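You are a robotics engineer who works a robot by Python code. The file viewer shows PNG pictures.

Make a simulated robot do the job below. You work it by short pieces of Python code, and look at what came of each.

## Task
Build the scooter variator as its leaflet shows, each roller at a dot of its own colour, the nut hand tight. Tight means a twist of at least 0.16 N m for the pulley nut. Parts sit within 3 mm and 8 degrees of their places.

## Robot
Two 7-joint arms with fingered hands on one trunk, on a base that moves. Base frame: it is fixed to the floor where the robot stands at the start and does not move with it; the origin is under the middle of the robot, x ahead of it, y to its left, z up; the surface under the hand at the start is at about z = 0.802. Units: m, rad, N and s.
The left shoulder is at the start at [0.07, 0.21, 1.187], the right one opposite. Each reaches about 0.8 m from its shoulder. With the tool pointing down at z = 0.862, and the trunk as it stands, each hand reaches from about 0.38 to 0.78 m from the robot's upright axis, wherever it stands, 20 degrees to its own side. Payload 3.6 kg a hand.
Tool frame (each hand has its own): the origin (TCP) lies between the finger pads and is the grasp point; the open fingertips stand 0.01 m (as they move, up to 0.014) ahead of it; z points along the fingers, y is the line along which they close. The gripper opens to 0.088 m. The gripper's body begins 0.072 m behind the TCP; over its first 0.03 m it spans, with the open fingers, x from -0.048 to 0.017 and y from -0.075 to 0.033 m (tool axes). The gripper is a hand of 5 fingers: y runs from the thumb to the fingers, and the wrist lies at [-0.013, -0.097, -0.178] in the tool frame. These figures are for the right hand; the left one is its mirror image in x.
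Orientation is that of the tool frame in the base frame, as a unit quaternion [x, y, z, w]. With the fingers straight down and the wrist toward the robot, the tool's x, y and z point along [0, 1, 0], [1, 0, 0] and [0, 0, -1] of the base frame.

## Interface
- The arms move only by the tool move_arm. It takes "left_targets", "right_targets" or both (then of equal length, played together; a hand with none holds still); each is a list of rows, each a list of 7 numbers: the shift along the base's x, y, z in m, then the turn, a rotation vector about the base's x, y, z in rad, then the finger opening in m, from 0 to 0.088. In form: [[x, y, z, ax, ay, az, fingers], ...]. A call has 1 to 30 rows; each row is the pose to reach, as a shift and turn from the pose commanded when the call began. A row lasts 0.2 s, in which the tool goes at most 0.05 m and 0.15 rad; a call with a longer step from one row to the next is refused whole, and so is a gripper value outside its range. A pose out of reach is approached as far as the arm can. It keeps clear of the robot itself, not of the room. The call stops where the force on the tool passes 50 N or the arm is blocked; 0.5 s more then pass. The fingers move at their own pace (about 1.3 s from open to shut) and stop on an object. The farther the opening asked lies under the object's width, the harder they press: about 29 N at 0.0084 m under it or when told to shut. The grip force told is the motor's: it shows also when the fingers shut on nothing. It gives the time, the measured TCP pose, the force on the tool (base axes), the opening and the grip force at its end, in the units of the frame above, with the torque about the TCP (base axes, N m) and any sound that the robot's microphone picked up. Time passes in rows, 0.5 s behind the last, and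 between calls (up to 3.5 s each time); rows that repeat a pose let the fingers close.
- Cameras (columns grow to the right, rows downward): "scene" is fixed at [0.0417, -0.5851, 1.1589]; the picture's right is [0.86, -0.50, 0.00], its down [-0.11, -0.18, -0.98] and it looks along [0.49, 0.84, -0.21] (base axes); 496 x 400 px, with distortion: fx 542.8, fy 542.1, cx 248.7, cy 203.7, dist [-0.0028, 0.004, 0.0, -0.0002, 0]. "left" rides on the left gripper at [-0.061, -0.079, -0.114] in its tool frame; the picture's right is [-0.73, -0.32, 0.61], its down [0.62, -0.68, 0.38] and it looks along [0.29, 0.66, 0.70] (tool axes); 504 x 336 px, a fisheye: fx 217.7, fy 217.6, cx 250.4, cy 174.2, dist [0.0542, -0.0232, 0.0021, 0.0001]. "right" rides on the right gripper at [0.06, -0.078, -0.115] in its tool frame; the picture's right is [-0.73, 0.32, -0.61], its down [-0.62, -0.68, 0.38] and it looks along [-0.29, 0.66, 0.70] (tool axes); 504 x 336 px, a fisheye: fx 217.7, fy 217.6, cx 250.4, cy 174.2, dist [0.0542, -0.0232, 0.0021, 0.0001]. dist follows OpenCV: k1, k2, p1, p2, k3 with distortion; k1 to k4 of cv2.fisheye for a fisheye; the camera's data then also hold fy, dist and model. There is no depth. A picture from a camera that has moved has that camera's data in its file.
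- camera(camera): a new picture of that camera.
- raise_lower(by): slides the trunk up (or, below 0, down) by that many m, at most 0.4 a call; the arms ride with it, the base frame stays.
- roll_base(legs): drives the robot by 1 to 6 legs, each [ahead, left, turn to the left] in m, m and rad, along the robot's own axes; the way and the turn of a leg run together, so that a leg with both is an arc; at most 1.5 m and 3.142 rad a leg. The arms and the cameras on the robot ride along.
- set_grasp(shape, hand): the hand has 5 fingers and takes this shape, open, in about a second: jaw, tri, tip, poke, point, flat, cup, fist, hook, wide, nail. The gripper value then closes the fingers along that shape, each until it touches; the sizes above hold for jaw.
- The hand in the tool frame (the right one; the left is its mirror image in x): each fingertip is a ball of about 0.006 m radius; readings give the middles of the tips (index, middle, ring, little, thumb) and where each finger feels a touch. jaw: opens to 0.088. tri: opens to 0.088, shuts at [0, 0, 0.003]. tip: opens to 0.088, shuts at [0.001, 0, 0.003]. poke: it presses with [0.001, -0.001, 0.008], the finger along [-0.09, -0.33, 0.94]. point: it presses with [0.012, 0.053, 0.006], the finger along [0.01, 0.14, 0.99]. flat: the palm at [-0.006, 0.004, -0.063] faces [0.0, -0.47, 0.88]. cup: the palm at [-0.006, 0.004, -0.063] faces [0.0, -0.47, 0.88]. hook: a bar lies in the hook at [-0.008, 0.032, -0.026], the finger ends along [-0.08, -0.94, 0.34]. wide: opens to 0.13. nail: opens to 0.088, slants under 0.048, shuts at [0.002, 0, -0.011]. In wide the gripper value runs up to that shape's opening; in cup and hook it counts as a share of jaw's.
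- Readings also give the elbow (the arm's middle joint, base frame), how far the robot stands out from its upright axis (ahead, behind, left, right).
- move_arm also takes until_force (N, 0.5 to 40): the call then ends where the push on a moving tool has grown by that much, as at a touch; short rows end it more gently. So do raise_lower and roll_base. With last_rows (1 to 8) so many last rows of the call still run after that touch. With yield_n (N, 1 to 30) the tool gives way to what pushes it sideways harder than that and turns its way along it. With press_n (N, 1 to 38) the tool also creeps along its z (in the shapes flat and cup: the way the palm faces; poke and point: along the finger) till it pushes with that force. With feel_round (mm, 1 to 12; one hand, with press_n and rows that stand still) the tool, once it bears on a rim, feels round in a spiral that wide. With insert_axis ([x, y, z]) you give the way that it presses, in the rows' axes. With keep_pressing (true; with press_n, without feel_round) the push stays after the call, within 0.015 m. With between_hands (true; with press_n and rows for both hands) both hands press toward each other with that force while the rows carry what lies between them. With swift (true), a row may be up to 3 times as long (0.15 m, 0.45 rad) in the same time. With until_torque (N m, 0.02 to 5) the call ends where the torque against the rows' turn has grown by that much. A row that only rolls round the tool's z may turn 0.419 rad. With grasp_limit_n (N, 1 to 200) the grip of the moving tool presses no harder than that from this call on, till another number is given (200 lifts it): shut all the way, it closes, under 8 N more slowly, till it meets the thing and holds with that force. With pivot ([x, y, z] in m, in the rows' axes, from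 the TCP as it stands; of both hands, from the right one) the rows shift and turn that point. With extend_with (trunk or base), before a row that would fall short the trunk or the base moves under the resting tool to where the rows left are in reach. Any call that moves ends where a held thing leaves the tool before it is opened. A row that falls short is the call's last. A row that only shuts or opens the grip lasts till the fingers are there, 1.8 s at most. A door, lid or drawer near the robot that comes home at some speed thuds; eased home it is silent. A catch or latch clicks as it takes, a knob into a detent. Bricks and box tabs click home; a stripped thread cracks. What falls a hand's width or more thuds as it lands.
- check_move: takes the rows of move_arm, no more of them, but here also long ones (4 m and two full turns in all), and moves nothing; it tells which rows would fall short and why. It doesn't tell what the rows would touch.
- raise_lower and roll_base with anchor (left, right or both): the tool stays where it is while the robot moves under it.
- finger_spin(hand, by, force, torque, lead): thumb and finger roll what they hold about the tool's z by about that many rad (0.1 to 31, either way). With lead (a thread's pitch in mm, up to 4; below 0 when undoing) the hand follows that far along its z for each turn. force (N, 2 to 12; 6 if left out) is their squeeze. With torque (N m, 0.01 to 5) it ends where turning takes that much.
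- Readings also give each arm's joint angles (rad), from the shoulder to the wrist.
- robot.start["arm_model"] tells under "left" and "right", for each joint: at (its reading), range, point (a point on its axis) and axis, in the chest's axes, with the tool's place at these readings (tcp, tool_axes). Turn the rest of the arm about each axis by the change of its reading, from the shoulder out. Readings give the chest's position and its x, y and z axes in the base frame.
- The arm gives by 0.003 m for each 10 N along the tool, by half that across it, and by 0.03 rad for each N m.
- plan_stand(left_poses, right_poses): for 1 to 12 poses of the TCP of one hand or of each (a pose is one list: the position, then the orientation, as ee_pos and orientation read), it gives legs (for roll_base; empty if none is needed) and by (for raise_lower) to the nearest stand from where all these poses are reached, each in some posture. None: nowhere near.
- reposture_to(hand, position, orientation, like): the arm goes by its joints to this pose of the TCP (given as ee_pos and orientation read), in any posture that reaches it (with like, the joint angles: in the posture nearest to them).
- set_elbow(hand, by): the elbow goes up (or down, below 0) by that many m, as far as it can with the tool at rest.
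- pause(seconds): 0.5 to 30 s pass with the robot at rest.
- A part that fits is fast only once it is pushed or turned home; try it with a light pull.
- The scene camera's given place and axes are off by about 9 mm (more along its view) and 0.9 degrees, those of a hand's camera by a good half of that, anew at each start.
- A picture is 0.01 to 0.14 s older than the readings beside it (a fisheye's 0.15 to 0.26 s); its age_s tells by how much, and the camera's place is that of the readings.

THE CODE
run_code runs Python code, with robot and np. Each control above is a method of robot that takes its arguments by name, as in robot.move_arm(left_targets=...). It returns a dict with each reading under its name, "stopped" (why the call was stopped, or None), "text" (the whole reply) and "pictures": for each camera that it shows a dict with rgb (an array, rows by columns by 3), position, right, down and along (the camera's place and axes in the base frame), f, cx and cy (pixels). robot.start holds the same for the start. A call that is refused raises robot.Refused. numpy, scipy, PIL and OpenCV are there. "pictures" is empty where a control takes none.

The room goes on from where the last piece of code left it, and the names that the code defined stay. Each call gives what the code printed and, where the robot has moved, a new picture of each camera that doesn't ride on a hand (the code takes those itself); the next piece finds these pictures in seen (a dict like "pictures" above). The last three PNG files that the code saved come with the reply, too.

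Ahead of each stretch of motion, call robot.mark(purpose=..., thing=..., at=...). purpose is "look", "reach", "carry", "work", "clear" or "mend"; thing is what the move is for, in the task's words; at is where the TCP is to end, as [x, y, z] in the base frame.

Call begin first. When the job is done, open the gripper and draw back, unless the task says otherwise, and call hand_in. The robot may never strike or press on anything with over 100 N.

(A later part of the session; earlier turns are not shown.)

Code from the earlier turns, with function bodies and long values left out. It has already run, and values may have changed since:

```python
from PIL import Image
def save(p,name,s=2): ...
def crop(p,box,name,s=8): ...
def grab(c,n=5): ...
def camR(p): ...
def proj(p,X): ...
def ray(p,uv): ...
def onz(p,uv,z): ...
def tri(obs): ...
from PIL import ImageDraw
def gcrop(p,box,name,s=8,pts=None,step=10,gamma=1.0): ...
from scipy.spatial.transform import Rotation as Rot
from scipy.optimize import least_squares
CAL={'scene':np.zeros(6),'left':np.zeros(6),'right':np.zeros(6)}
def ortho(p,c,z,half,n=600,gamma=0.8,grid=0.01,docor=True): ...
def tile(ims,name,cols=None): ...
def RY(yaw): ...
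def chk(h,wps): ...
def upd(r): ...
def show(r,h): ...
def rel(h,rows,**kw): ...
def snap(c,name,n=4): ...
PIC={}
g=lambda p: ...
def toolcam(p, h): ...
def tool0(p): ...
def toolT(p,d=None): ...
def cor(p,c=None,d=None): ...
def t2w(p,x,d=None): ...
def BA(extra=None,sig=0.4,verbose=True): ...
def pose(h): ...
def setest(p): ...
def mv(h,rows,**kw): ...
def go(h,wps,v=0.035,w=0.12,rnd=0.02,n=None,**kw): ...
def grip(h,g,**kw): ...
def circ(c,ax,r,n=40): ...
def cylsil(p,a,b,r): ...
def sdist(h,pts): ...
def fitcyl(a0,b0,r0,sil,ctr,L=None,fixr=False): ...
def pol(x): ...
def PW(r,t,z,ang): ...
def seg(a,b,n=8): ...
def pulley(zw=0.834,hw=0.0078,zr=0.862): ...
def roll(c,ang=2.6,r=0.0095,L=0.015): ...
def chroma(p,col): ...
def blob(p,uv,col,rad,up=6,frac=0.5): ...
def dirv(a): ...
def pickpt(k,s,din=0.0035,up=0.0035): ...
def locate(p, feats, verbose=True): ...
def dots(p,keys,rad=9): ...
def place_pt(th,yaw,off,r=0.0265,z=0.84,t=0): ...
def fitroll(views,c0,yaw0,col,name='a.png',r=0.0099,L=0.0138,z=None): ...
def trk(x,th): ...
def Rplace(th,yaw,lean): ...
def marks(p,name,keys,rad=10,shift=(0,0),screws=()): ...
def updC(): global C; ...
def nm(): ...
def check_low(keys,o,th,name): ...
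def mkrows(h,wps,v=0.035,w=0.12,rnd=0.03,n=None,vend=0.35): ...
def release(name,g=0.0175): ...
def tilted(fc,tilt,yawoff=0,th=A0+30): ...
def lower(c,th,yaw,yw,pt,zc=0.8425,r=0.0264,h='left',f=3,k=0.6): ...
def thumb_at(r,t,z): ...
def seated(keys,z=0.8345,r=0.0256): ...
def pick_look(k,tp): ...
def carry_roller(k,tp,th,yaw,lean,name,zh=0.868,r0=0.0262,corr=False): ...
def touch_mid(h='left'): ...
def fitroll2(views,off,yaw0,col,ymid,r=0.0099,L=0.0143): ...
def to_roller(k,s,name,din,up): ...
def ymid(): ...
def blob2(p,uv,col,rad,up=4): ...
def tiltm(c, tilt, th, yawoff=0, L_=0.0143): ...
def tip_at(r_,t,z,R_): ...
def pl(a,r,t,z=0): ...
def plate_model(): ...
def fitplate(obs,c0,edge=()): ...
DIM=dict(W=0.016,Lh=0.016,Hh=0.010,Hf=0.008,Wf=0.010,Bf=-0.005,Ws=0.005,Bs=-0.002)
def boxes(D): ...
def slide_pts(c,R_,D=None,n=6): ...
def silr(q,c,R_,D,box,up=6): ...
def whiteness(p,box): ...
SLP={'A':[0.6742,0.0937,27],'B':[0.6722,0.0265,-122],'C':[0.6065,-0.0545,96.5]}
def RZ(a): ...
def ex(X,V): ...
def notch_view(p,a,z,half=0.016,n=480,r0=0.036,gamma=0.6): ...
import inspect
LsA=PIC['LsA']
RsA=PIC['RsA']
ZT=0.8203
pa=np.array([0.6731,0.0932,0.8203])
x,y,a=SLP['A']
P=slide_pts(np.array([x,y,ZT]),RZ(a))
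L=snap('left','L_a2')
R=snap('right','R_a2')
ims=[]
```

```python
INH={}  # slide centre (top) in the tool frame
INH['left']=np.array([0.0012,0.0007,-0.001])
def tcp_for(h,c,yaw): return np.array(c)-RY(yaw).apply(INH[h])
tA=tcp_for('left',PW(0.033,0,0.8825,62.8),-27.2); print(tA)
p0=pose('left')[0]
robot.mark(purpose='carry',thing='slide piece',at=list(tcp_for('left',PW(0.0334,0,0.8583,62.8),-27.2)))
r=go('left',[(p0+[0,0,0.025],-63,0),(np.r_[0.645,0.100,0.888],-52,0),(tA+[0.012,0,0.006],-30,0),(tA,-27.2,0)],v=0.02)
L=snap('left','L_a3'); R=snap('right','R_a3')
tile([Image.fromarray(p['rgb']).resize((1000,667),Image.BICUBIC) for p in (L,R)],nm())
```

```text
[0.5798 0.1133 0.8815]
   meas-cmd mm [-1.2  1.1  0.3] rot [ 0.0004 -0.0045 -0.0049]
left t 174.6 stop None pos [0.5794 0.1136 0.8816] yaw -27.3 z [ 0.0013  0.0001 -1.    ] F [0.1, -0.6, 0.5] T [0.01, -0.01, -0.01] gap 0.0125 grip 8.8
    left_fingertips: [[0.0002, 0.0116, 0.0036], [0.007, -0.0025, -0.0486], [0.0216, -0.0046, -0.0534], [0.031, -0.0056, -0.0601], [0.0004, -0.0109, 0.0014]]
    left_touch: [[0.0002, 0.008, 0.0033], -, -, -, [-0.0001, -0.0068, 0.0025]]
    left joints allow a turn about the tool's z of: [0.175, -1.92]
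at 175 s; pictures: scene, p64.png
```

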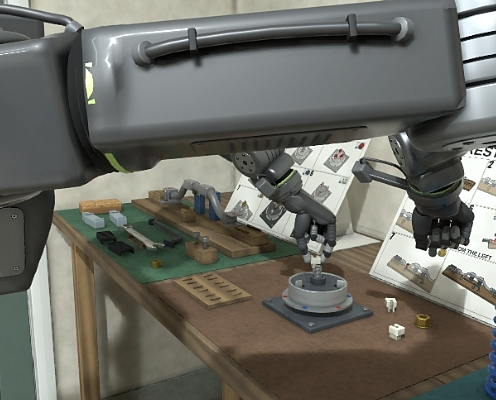

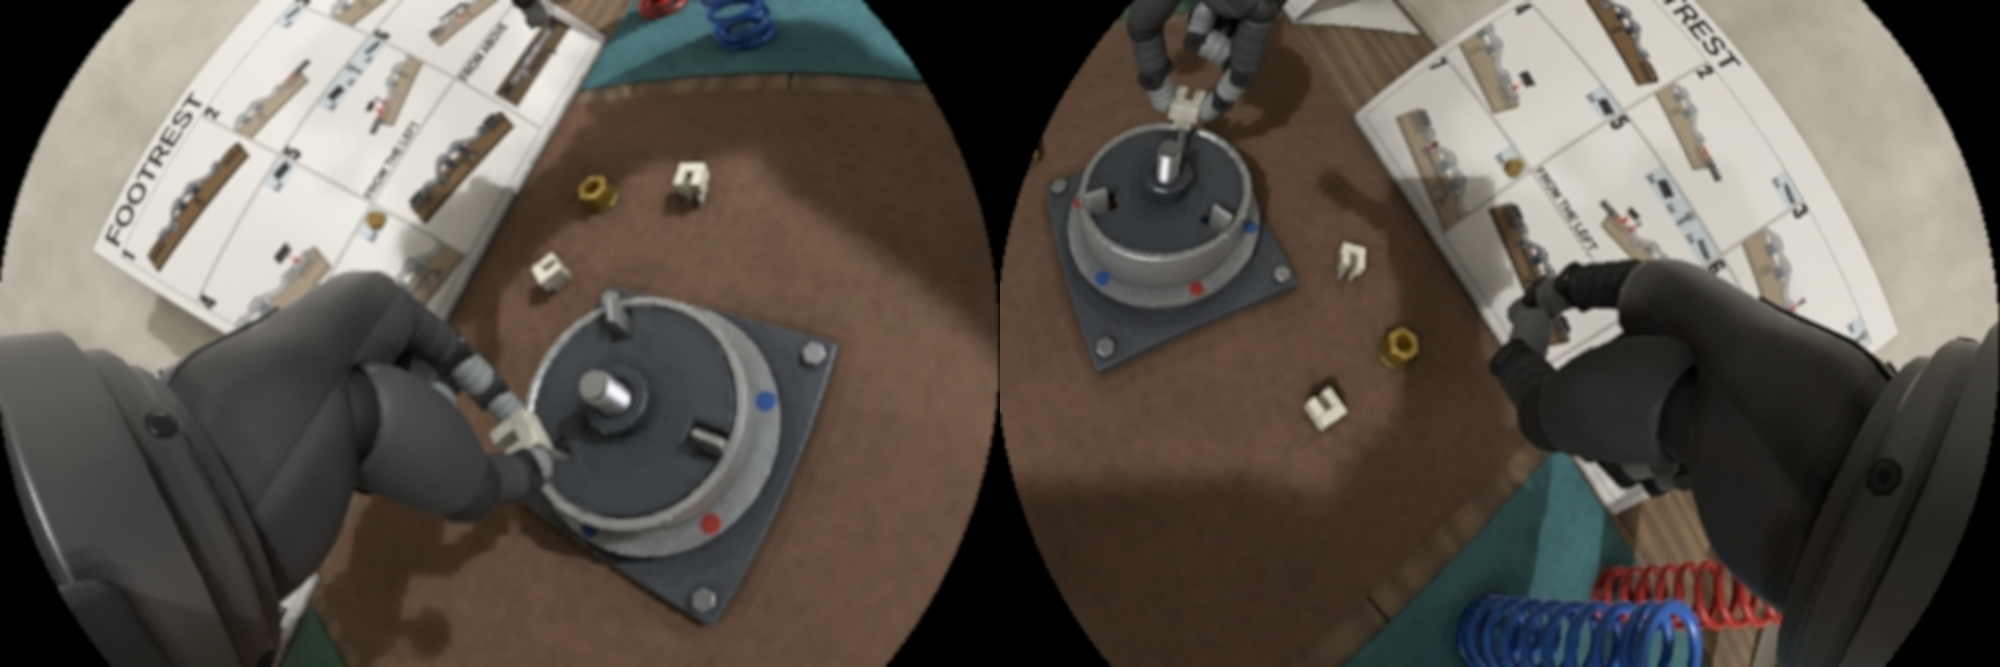

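```python
locate(L,dots(L,['dA','dB']))
locate(R,dots(R,['dB','dC','dD']))
Pt,Rt=toolT(L); cs=Pt+Rt@INH['left']; print('slide',trk(cs,62.8))
def rib_pts(a,w=0.0028):
    return np.concatenate([seg(PW(0.0325,s*w/2,0.860,a),PW(0.0445,s*w/2,0.860,a),5) for s in (-1,1)]+[seg(PW(0.0325,s*w/2,0.8487,a),PW(0.0325,s*w/2,0.860,a),4) for s in (-1,1)])
def notch_pts(a,t1,t2,rb):
    return np.concatenate([seg(PW(rb,t,0.8487,a),PW(0.043,t,0.8487,a),5) for t in (t1,t2)]+[seg(PW(rb,t1,0.8487,a),PW(rb,t2,0.8487,a),4)])
def view2(ps,c,a,extra=None,hw=30,s=15,gamma=0.7,Rs=None):
    ims=[];ims2=[]
    P=slide_pts(c,RZ(a) if Rs is None else Rs)
    for p in ps:
        uv=proj(cor(p),P); u,v=uv.mean(0).astype(int); box=(u-hw,v-hw,u+hw,v+hw)
        im=gcrop(p,box,None,s,uv,gamma=gamma); d=ImageDraw.Draw(im)
        if extra is not None:
            for u_,v_ in proj(cor(p),extra):
                x=(u_-box[0]+.5)*s;y=(v_-box[1]+.5)*s; d.ellipse([x-2,y-2,x+2,y+2],fill=(255,0,0))
        ims.append(im); ims2.append(gcrop(p,box,None,s,None,gamma=gamma))
    tile(ims+ims2,nm(),len(ps))
view2([L,R],cs,62.8,np.r_[rib_pts(62.8),notch_pts(62.8,0.005,-0.0057,0.0277)])
```

```text
locate d [ 0.0005 -0.     -0.0004  0.0001 -0.0003 -0.    ] res [ 0.  -0.3 -0.   0.3] tcp [0.58   0.1137 0.881 ]
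locate d [-0.0001  0.0001 -0.      0.      0.      0.0003] res [-0.   0.1  0.1 -0.1 -0.1 -0. ] tcp [ 0.61   -0.1008  0.9298]
slide [ 33.5   0.  882. ]
at 175 s; pictures: p65.png
```

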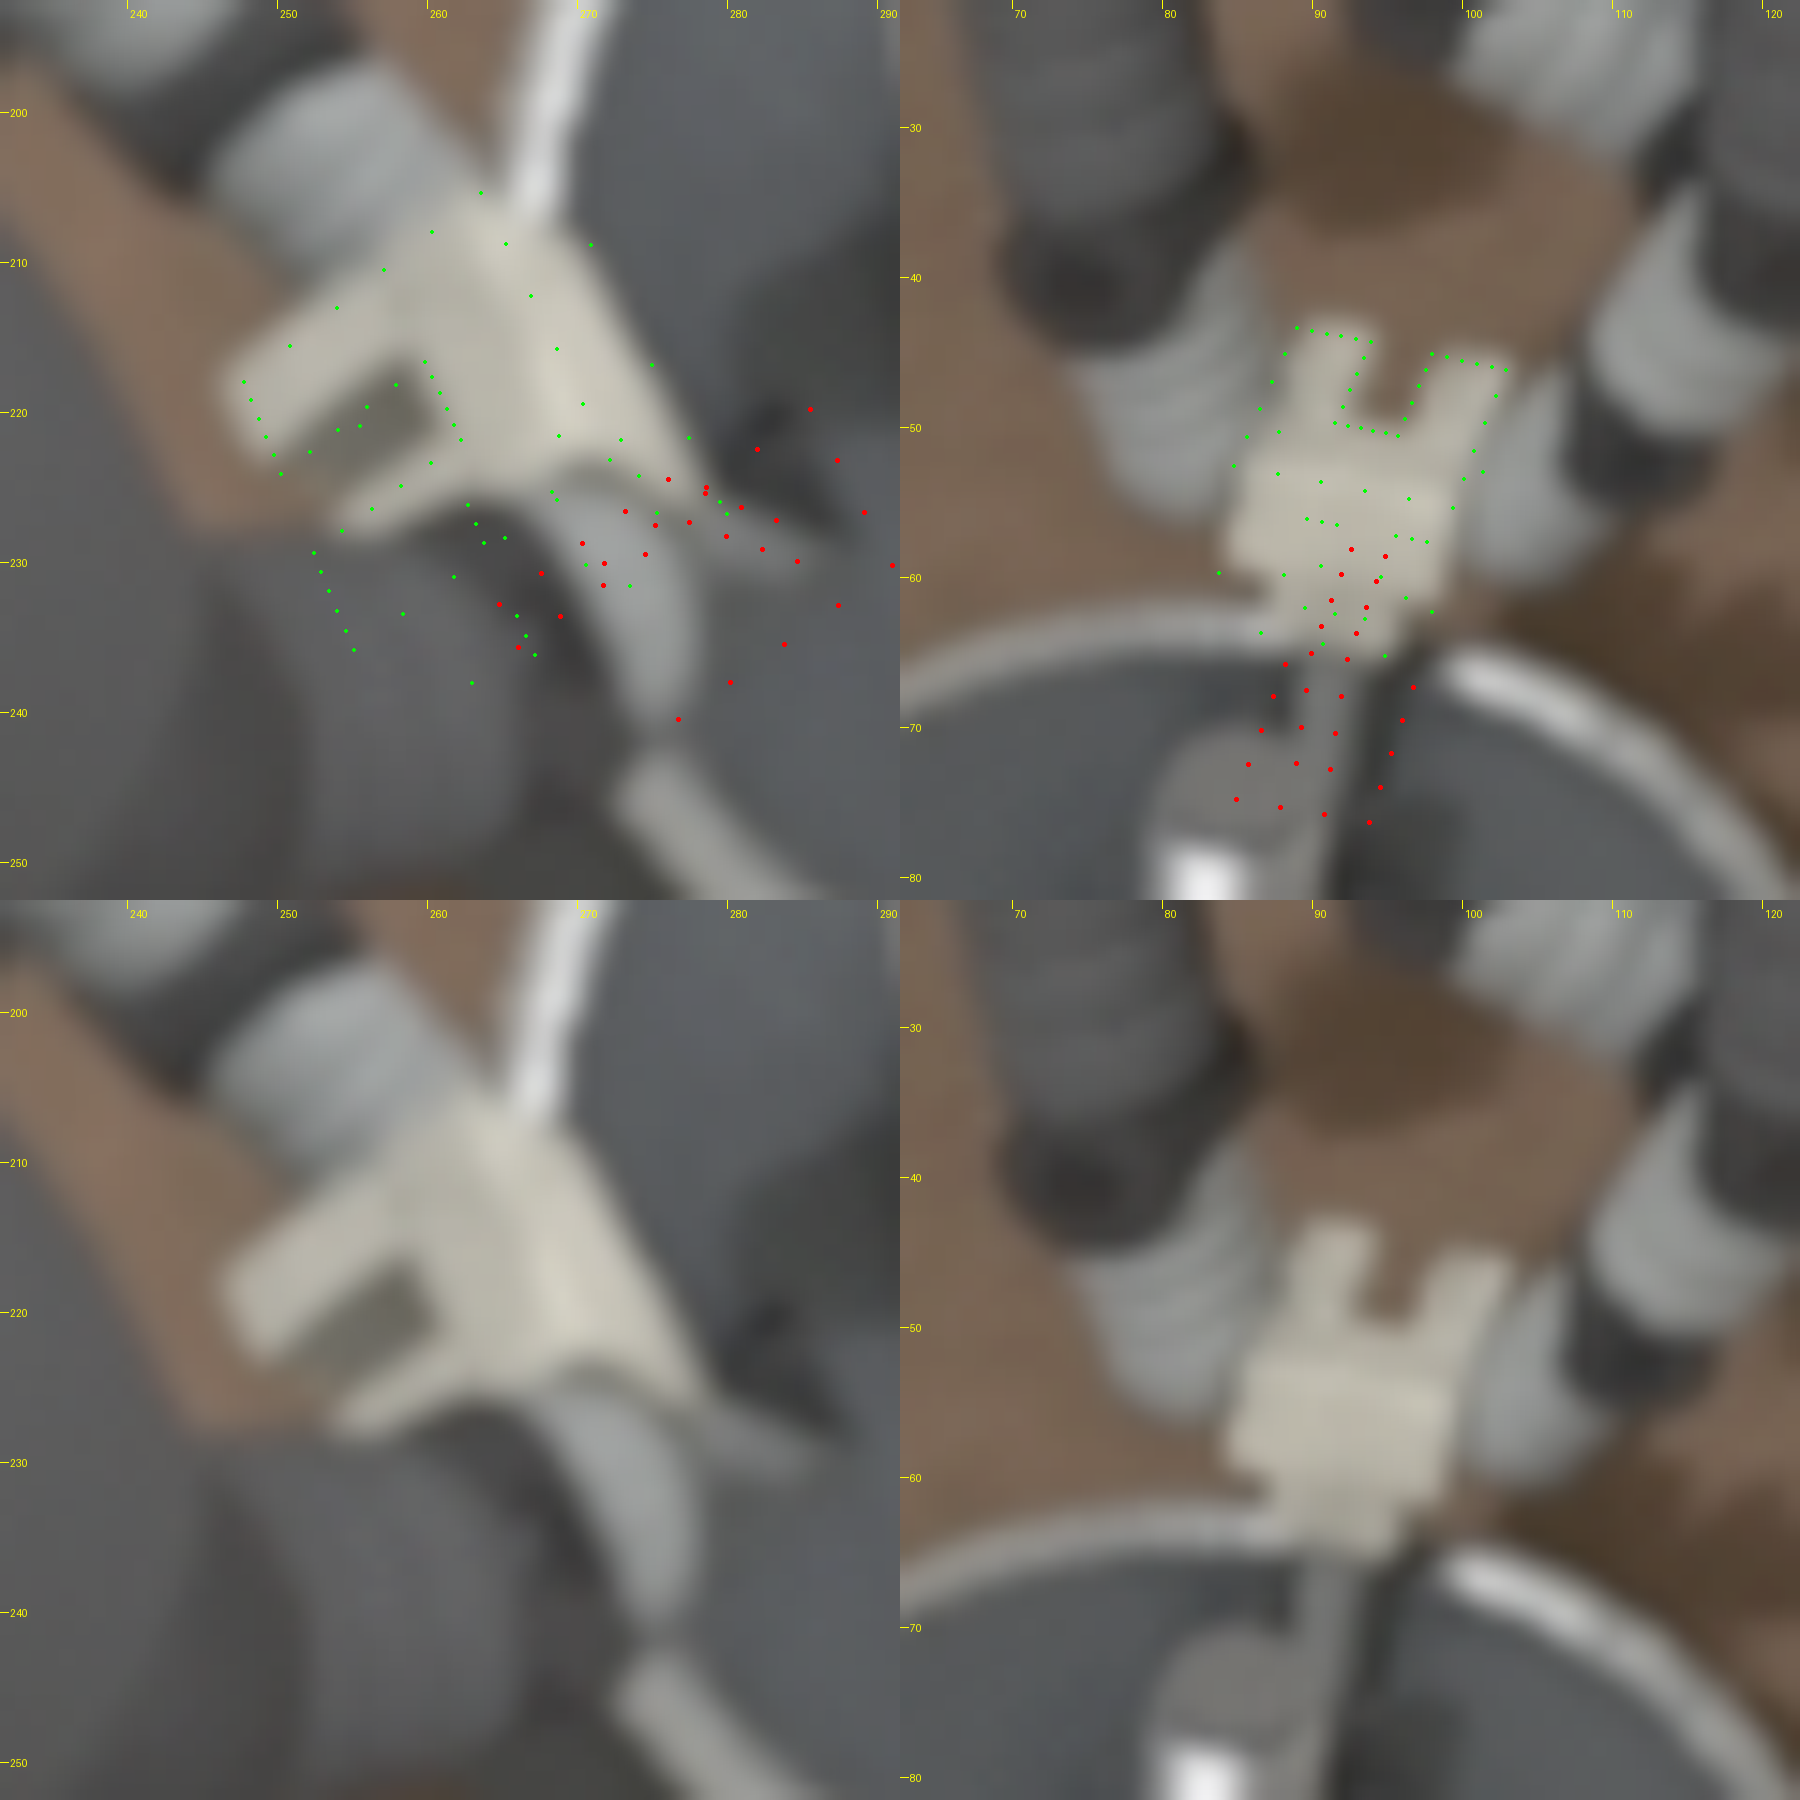

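```python
setest(L)
t1=tcp_for('left',PW(0.0325,0,0.8785,62.8),-27.2); t2=tcp_for('left',PW(0.0325,0,0.8678,62.8),-27.2)
r=go('left',[(t1,-27.2,0),(t2,-27.2,0)],v=0.004,rnd=0.002,until_force=3)
def look(h,keys,okeys,a,tag,**kw):
    o='right' if h=='left' else 'left'
    A_=snap(h,tag+h[0]); B_=snap(o,tag+o[0]); locate(A_,dots(A_,keys)); locate(B_,dots(B_,okeys))
    Pt,Rt=toolT(A_); cs=Pt+Rt@INH[h]; print('slide',trk(cs,a))
    view2([A_,B_],cs,a,np.r_[rib_pts(a),notch_pts(a,*NOT[a])],**kw); return A_,B_
NOT={62.8:(0.005,-0.0057,0.0277),182.8:(0.0061,-0.0047,0.0284),-57.2:(0.0047,-0.0061,0.0293)}
L,R=look('left',['dA','dB'],['dB','dC','dD'],62.8,'a4')
```

```text
left t 176.4 stop None pos [0.5796 0.1132 0.8664] yaw -27.1 z [ 0.0045  0.0004 -1.    ] F [-1.1, 0.8, 1.4] T [0.0, 0.02, 0.01] gap 0.0122 grip 8.8
    left_fingertips: [[0.0002, 0.0116, 0.0036], [0.007, -0.0025, -0.0486], [0.0216, -0.0046, -0.0534], [0.031, -0.0056, -0.0601], [0.0006, -0.0117, 0.0023]]
    left_touch: [[-0.0002, 0.0079, 0.0025], -, -, -, [0.0009, -0.0078, 0.0025]]
    left joints allow a turn about the tool's z of: [0.175, -1.92]
locate d [ 0.0003 -0.0008  0.0001 -0.0002 -0.      0.0002] res [-0.  -0.1  0.1 -0. ] tcp [0.5803 0.112  0.8662]
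locate d [-0.0005  0.0006  0.0001  0.0004  0.0003  0.0005] res [ 0.   0.  -0.  -0.1 -0.2 -0. ] tcp [ 0.6098 -0.1007  0.9298]
slide [ 32.1  -1.1 867.2]
at 176 s; pictures: scene, p66.png
```

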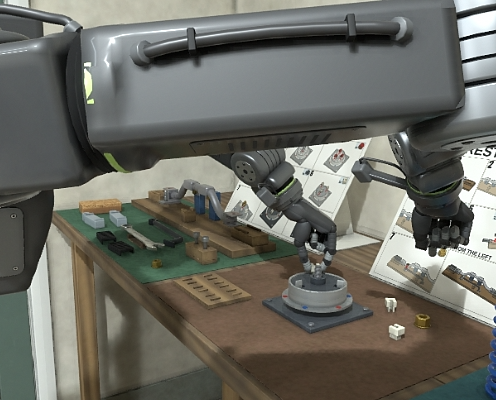

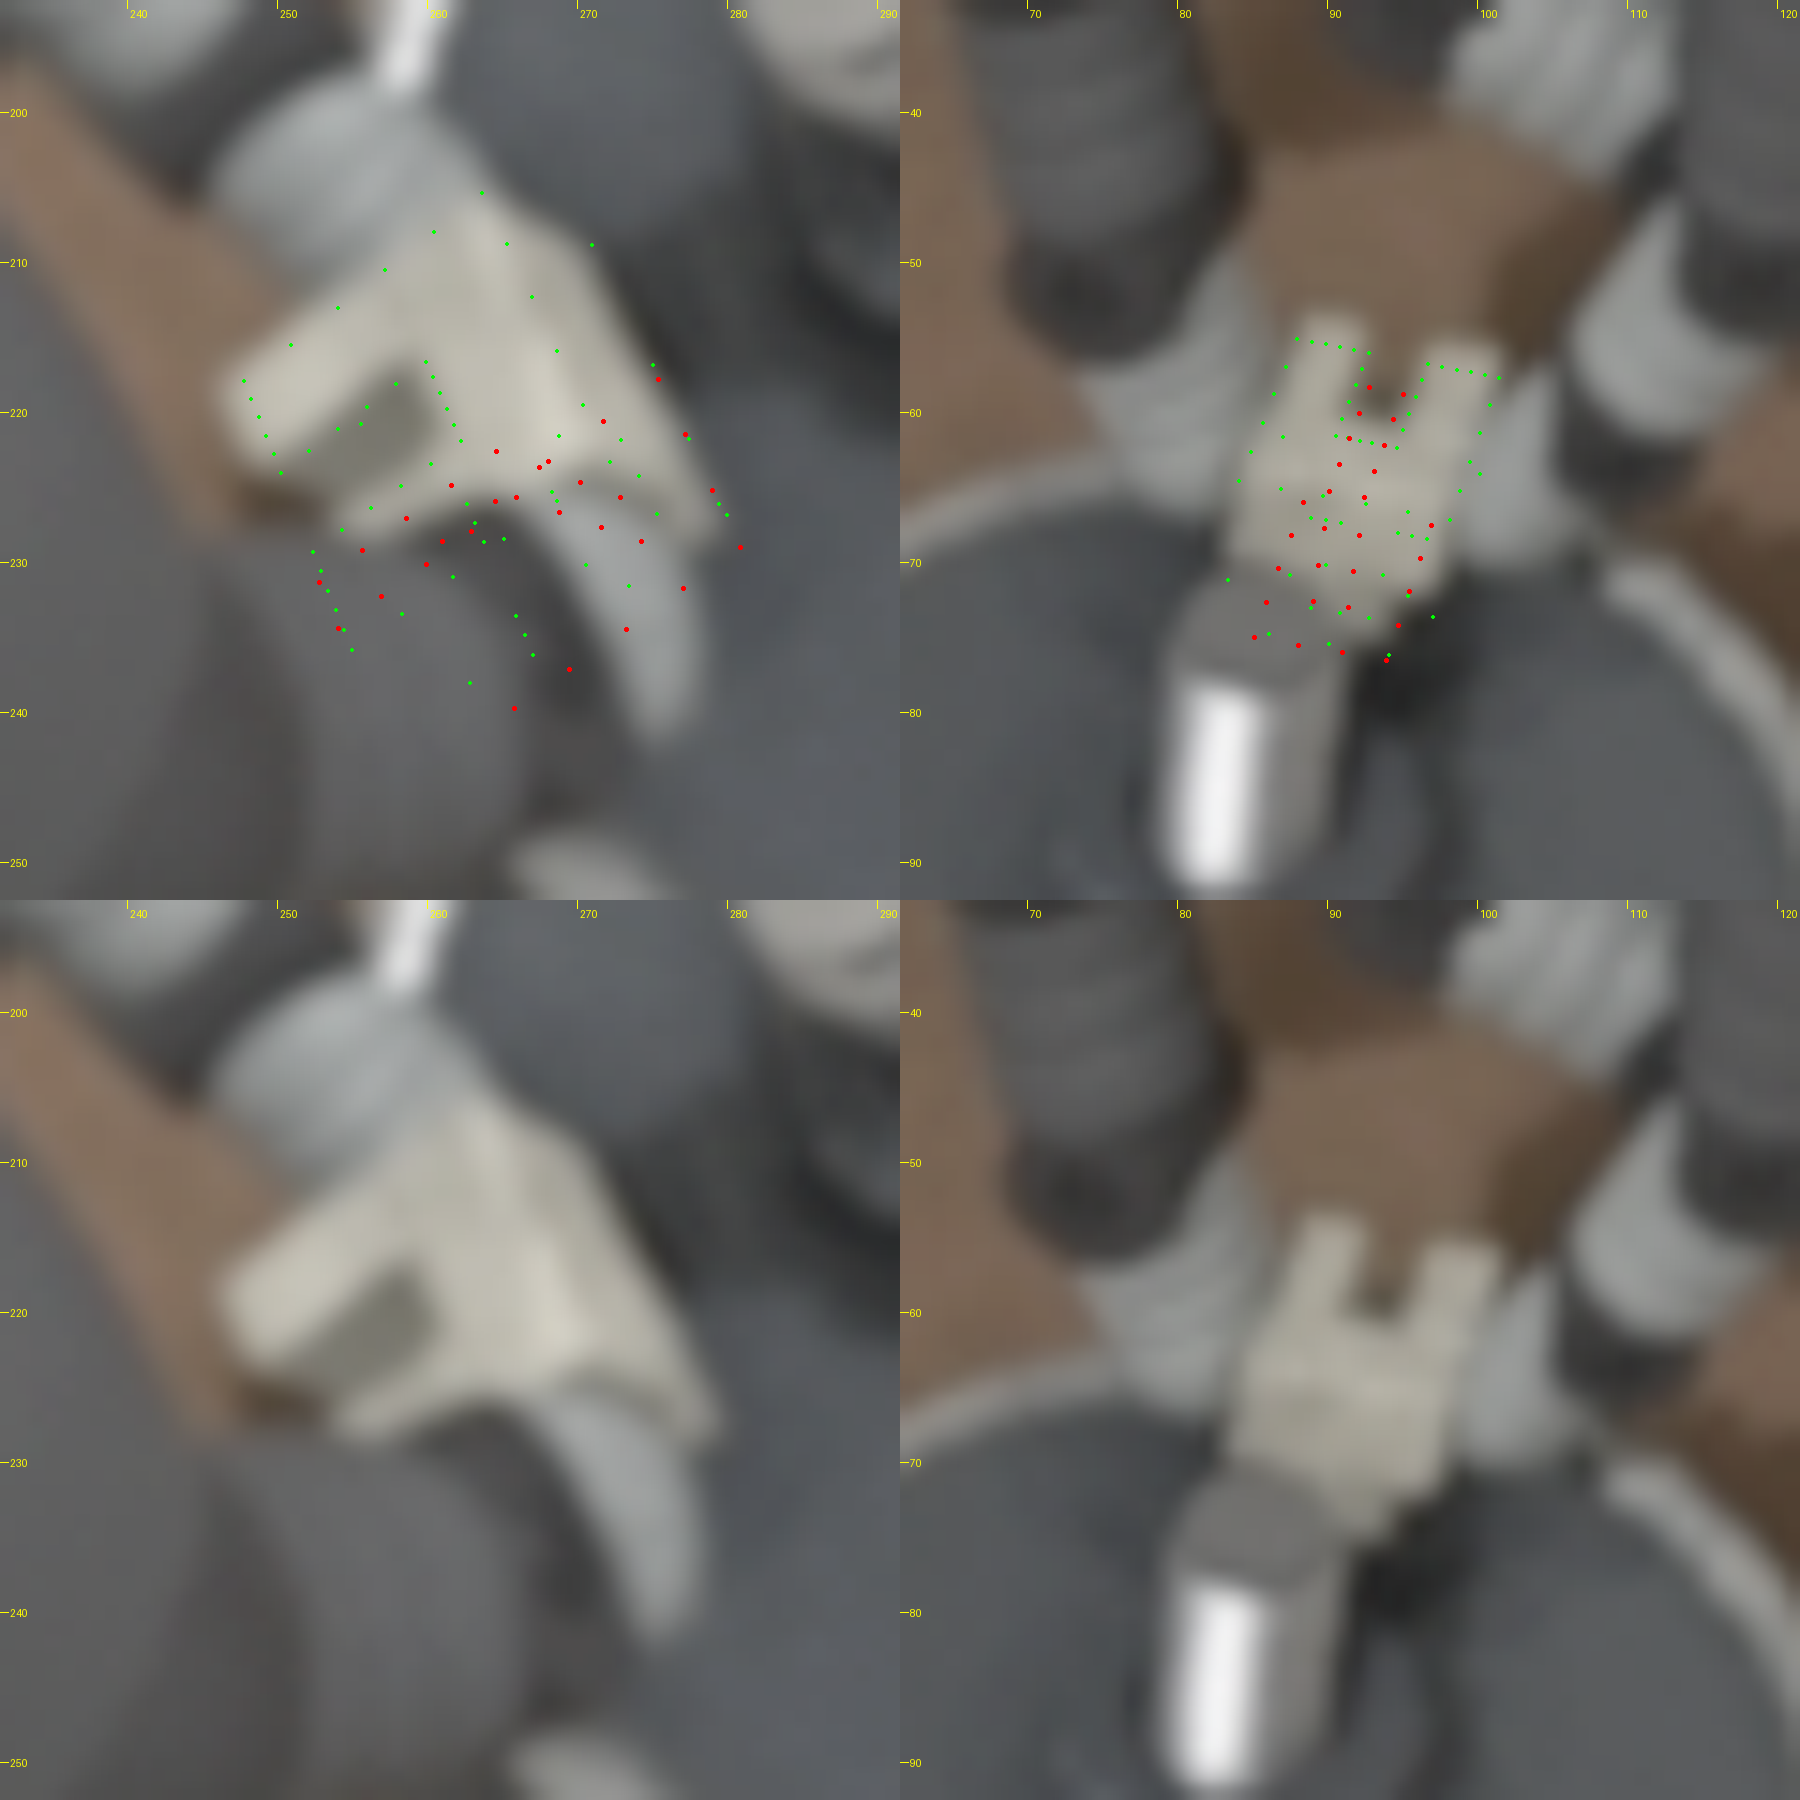

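```python
p0=pose('left')[0]; d=0.0006*dirv(62.8)+0.0007*dirv(152.8)
r=go('left',[(p0+d+[0,0,-0.001],-27.2,0),(p0+d+[0,0,-0.0115],-27.2,0)],v=0.003,rnd=0.001,until_force=4)
L,R=look('left',['dA','dB'],['dB','dC','dD'],62.8,'a5')
```

```text
left t 177.8 stop stopped in row 5 (left hand): the force on the tool changed by as much as was asked; the commanded pose now lies on the row's line, as far along as the tool got pos [0.5799 0.1138 0.8663] yaw -26.9 z [-0.0038  0.0024 -1.    ] F [1.2, 0.3, 1.9] T [0.01, 0.02, -0.03] gap 0.0122 grip 9.2
    left_fingertips: [[0.0002, 0.0116, 0.0036], [0.007, -0.0025, -0.0486], [0.0216, -0.0046, -0.0534], [0.031, -0.0056, -0.0601], [0.0006, -0.0117, 0.0023]]
    left_touch: [[0.0005, 0.0103, 0.0031], -, -, -, [-0.0008, -0.0067, 0.0017]]
    left joints allow a turn about the tool's z of: [0.175, -1.92]
    stopped in row 5 (left hand): the force on the tool changed by as much as was asked; the commanded pose now lies on the row's line, as far along as the tool got
locate d [-0.0002 -0.0005 -0.0006  0.     -0.0002  0.    ] res [ 0.1 -0.3  0.   0.2] tcp [0.5802 0.1133 0.8644]
locate d [-0.0004  0.0004 -0.      0.0002  0.0003  0.0004] res [ 0.   0.   0.1 -0.1 -0.2  0. ] tcp [ 0.61   -0.101   0.9296]
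slide [ 33.2  -0.4 865.4]
at 178 s; pictures: scene, p67.png
```

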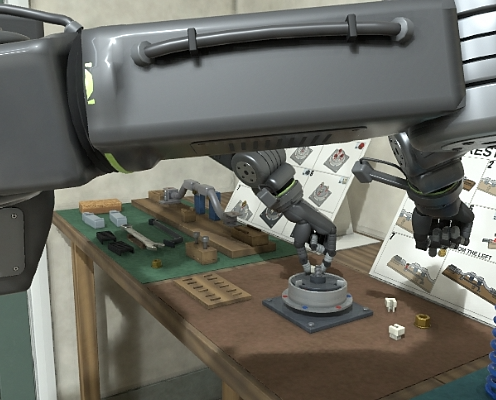

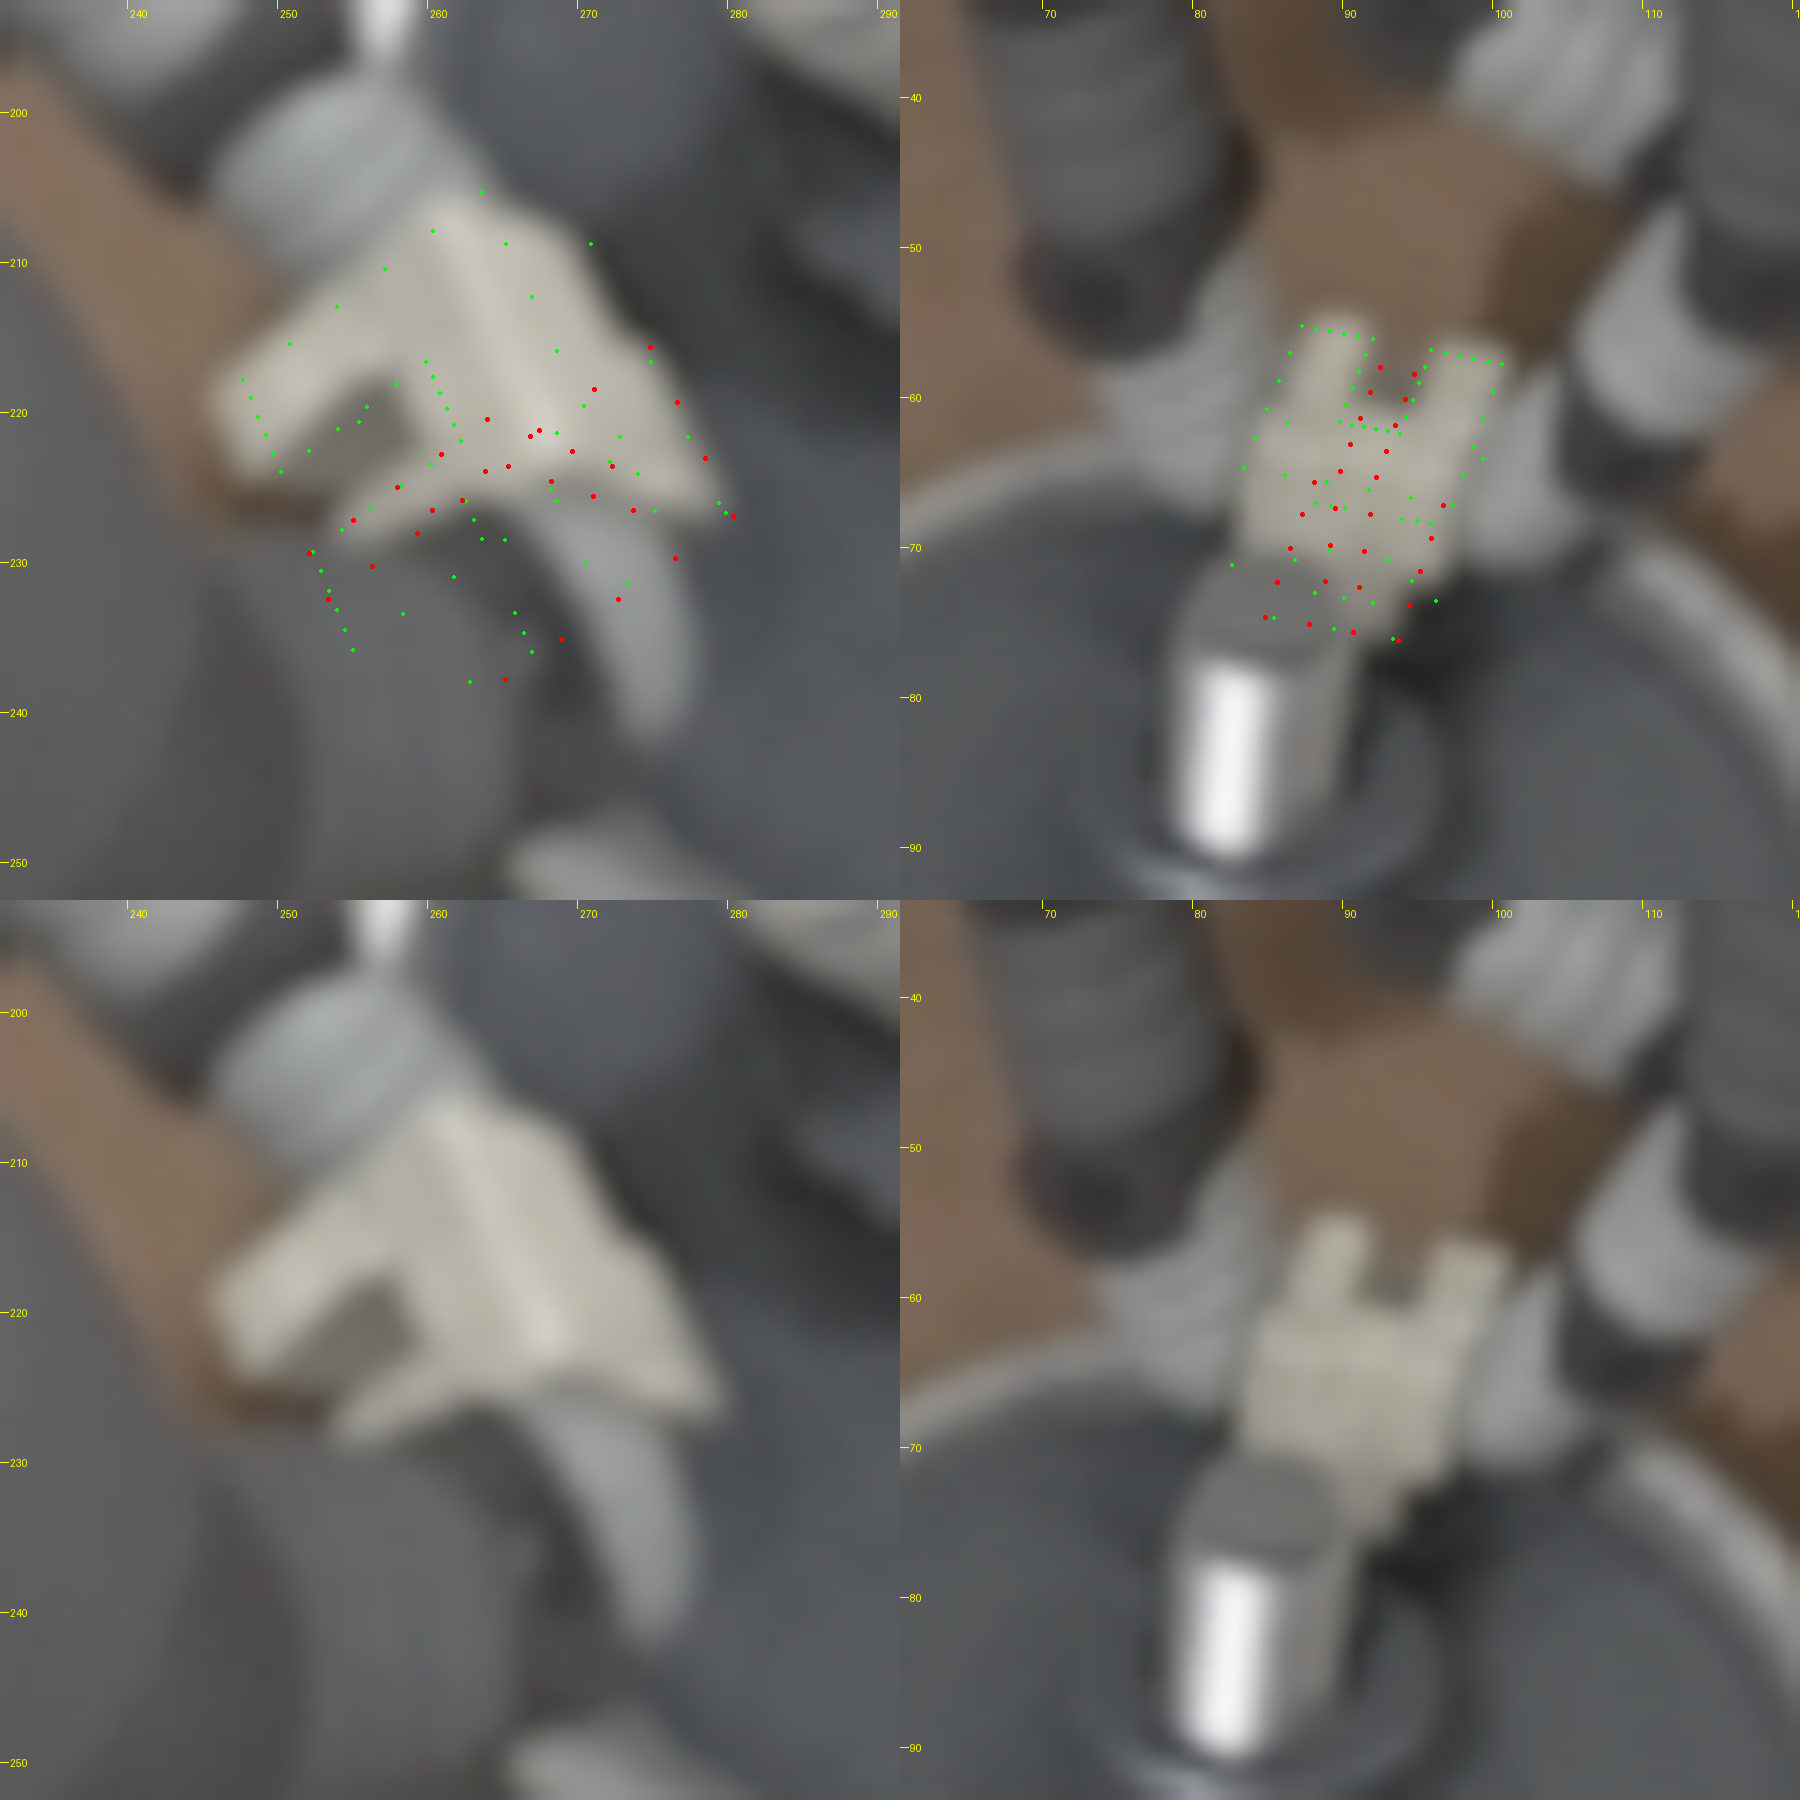

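```python
ims=[]
for k in ['L_a2','L_a3','a4l','a5l']:
    ims.append(gcrop(PIC[k],(238,195,294,245),None,16,None,gamma=1.0))
tile(ims,nm(),2)
```

```text
at 178 s; pictures: p68.png
```

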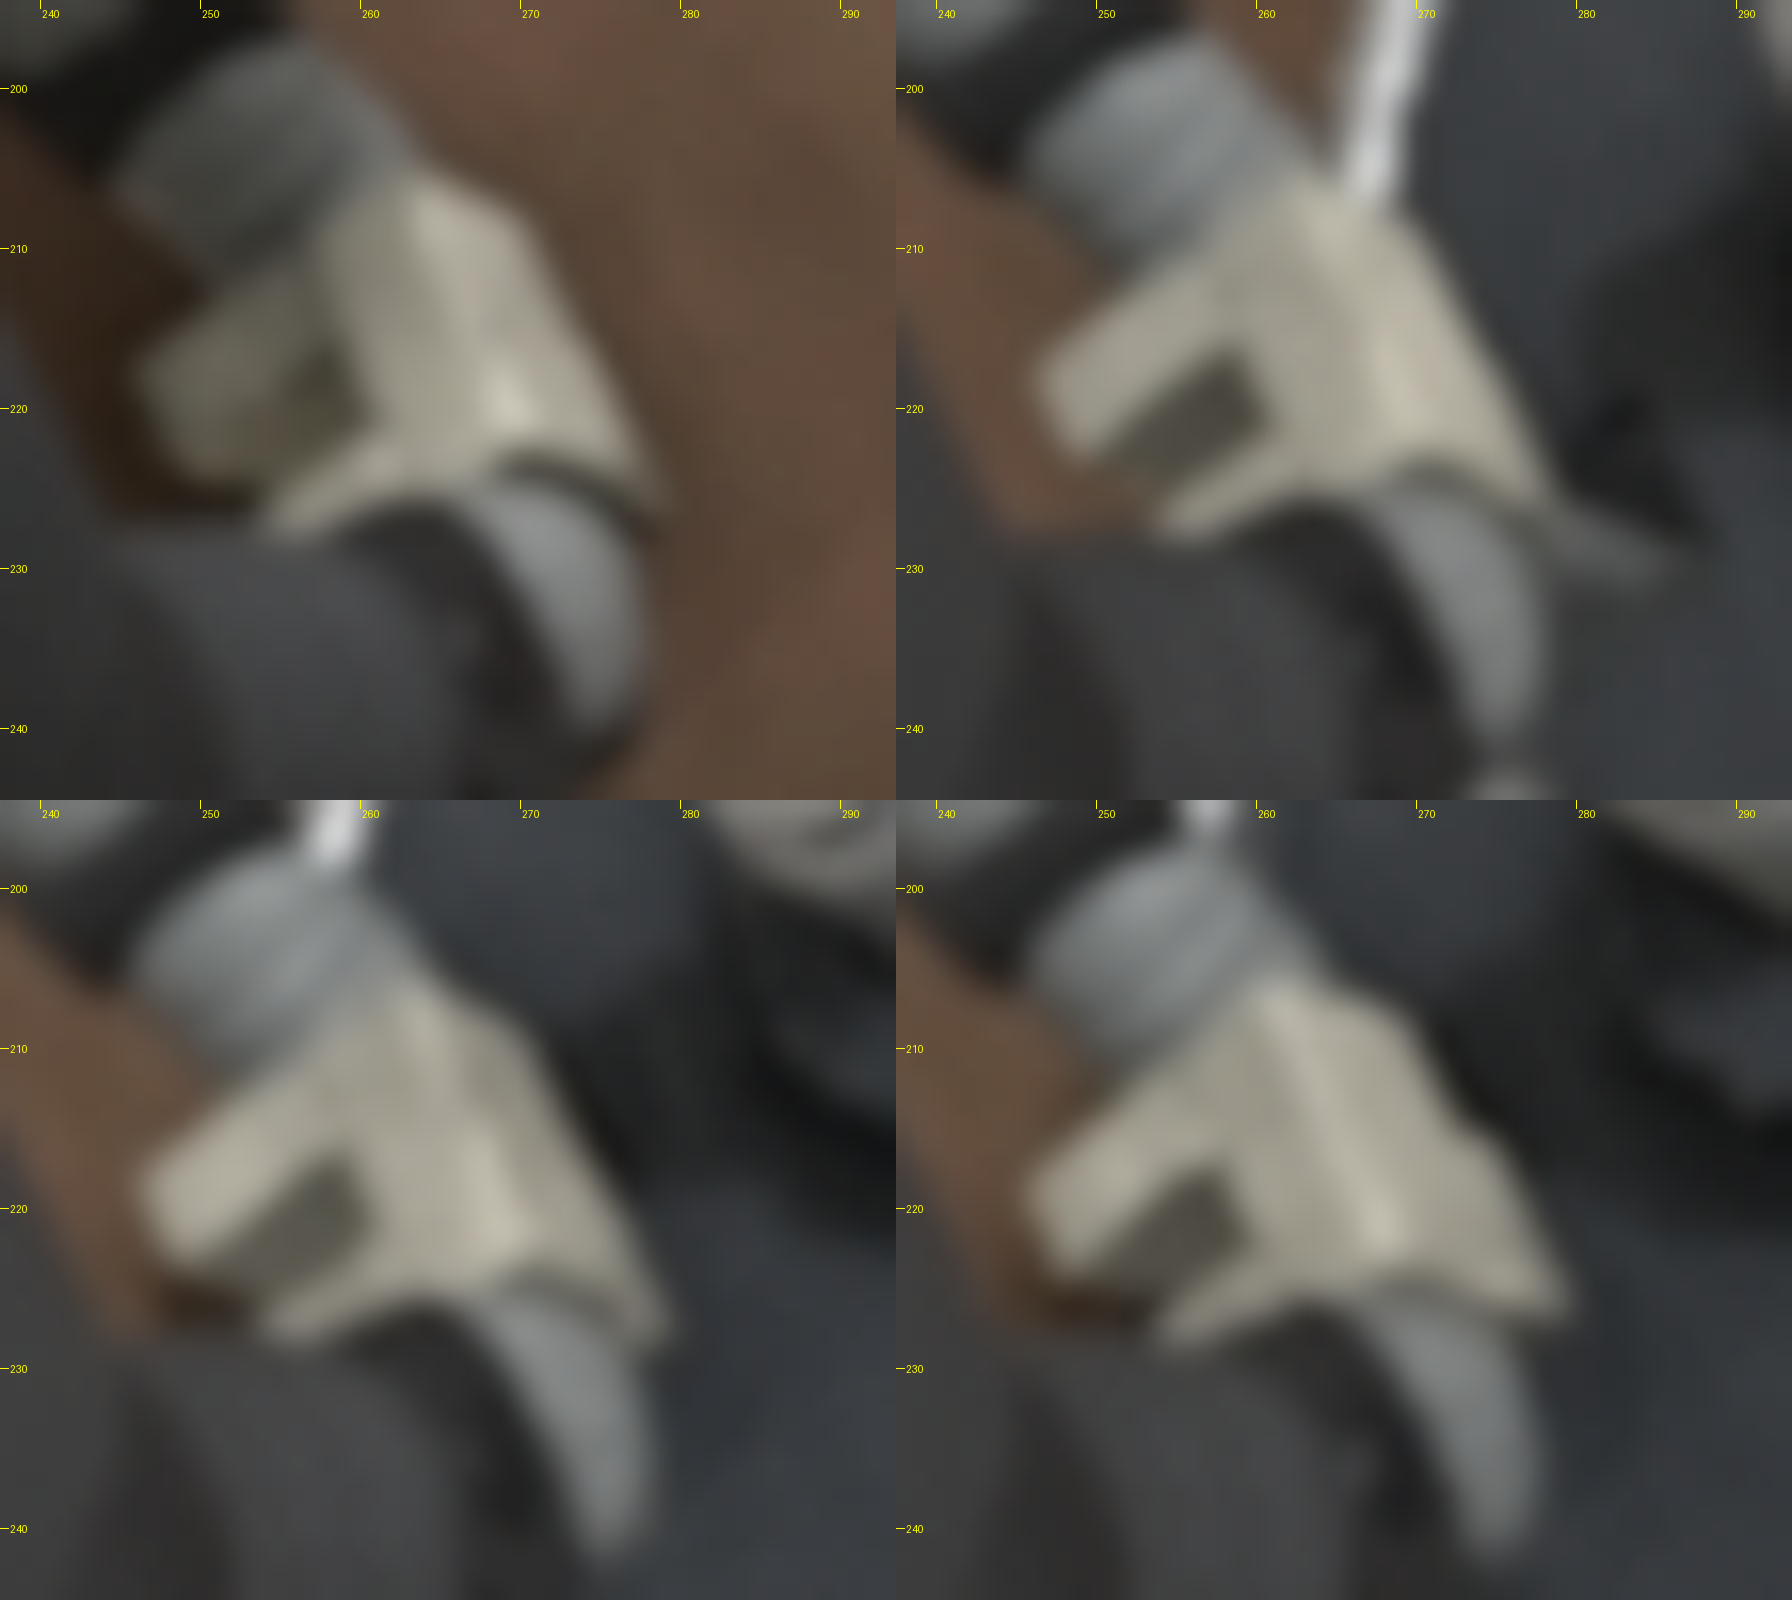

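```python
h=0.008;w=0.008;s=DIM['Ws']/2;wf=DIM['Wf']/2;zb=-DIM['Hh'];zf=zb-DIM['Hf']
# slide frame: x = opening, y = +t, z up ; left hand: index side is -y
KP=np.array([[h,-w,0],[h,-s,0],[DIM['Bs'],-s,0],[DIM['Bs'],s,0],[-h,-w,0],[-h,-w,zb],[DIM['Bf'],wf,zf],[DIM['Bf'],-wf,zf]])
def fitsl(obs,a,c0):
    def res(x):
        R_=RZ(a)*Rot.from_rotvec(x[3:]); o=[]
        for p,kp,uv in obs: o+=list((proj(cor(p),c0+x[:3]+R_.apply(kp))-np.array(uv)).ravel()/0.5)
        return np.r_[o,x[:3]/0.002,x[3:]/np.array([0.04,0.2,0.04])]
    s_=least_squares(res,np.zeros(6),x_scale=1e-3); c=c0+s_.x[:3]; R_=RZ(a)*Rot.from_rotvec(s_.x[3:])
    print('top',trk(c,a),'rot(r,t,z) deg',np.degrees(s_.x[3:]).round(1),'foot back',trk(c+R_.apply([DIM['Bf'],0,zf]),a),'res',np.round(s_.fun[:-6]*0.5,1)); return c,R_
c4,R4=fitsl([(PIC['a4l'],KP[:7],[(245.8,218.3),(249.2,224),(258.8,215.8),(261.3,222),(262.7,204.8),(270,208.5),(280,228.3)]),(PIC['a4r'],[[h,w,0],[h,-w,0],[DIM['Bs'],0,0],[DIM['Bf'],-wf,zf]],[(88.5,53.3),(102,55.7),(93.2,60.5),(94,75.2)])],62.8,PW(0.033,0,0.867,62.8))
c5,R5=fitsl([(PIC['a5l'],KP,[(245.2,218.8),(248.5,224.8),(257.7,216.7),(260.2,223),(260.7,205.5),(269.2,208.2),(280.2,227),(275,215.8)]),(PIC['a5r'],[[h,w,0],[h,-w,0],[DIM['Bs'],0,0],[DIM['Bf'],-wf,zf]],[(88,54.3),(101.5,56.7),(92.8,60.6),(93.5,76.2)])],62.8,PW(0.033,0,0.866,62.8))
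```

```text
top [ 32.2  -0.9 868.8] rot(r,t,z) deg [ 1.8 -0.8  0.6] foot back [ 27.4  -0.4 851.5] res [ 0.7 -0.5 -0.3 -0.1 -0.2  0.6 -0.4 -0.4 -0.1  0.3 -0.   0.6 -1.1 -1.  -0.5  0.4 -0.5  0.9 -0.6  0.3 -0.2 -0.3]
top [ 34.6  -0.6 866.3] rot(r,t,z) deg [ 0.8  6.1 -0.3] foot back [ 27.8  -0.4 849.7] res [ 1.3 -0.2  0.3 -0.1 -0.1  0.5 -0.4 -0.5  0.2  0.2  0.1  0.3 -1.  -0.9 -0.6  0.2 -0.2  0.1 -0.4  0.5 -0.4 -0.1 -0.1 -0.7]
at 178 s; pictures: none, as the robot has not moved
```

```python
p0,R0_=pose('left'); ax=dirv(152.8)
rv=-np.radians(6)*ax
dr=dirv(62.8)
rows=[np.r_[[0,0,0.0012]-0.0002*dr,rv*0.5,0],np.r_[[0,0,0.0008]-0.0004*dr+0.0003*ax,rv,0]]
for dz in (-0.001,-0.003,-0.005,-0.007,-0.009,-0.0105): rows.append(np.r_[[0,0,dz]-0.0004*dr+0.0003*ax,rv,0])
r=mv('left',rows,until_force=5)
L,R=look('left',['dA','dB'],['dB','dC','dD'],62.8,'a6')
```

```text
left t 179.5 stop stopped in row 6 (left hand): the force on the tool changed by as much as was asked; the commanded pose now lies on the row's line, as far along as the tool got pos [0.5797 0.1131 0.8636] yaw -27.0 z [ 0.044   0.0925 -0.9947] F [0.9, 0.8, 3.0] T [-0.01, -0.05, -0.01] gap 0.0122 grip 8.3
    left_fingertips: [[0.0002, 0.0116, 0.0036], [0.007, -0.0025, -0.0486], [0.0216, -0.0046, -0.0534], [0.031, -0.0056, -0.0601], [0.0014, -0.0111, 0.0021]]
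    left_touch: [[0.0001, 0.0091, 0.0033], -, -, -, [0.0014, -0.0064, 0.0018]]
    left joints allow a turn about the tool's z of: [0.349, -1.92]
    stopped in row 6 (left hand): the force on the tool changed by as much as was asked; the commanded pose now lies on the row's line, as far along as the tool got
locate d [-0.     -0.0003 -0.0002  0.     -0.0001 -0.    ] res [-0.  -0.1  0.   0.1] tcp [0.5799 0.1133 0.863 ]
locate d [-0.0004  0.0004 -0.0001  0.0001  0.0003  0.0003] res [ 0.  -0.   0.1 -0.  -0.2  0. ] tcp [ 0.6101 -0.1011  0.9295]
slide [ 33.   -0.1 864.1]
at 179 s; pictures: scene, p69.png
```

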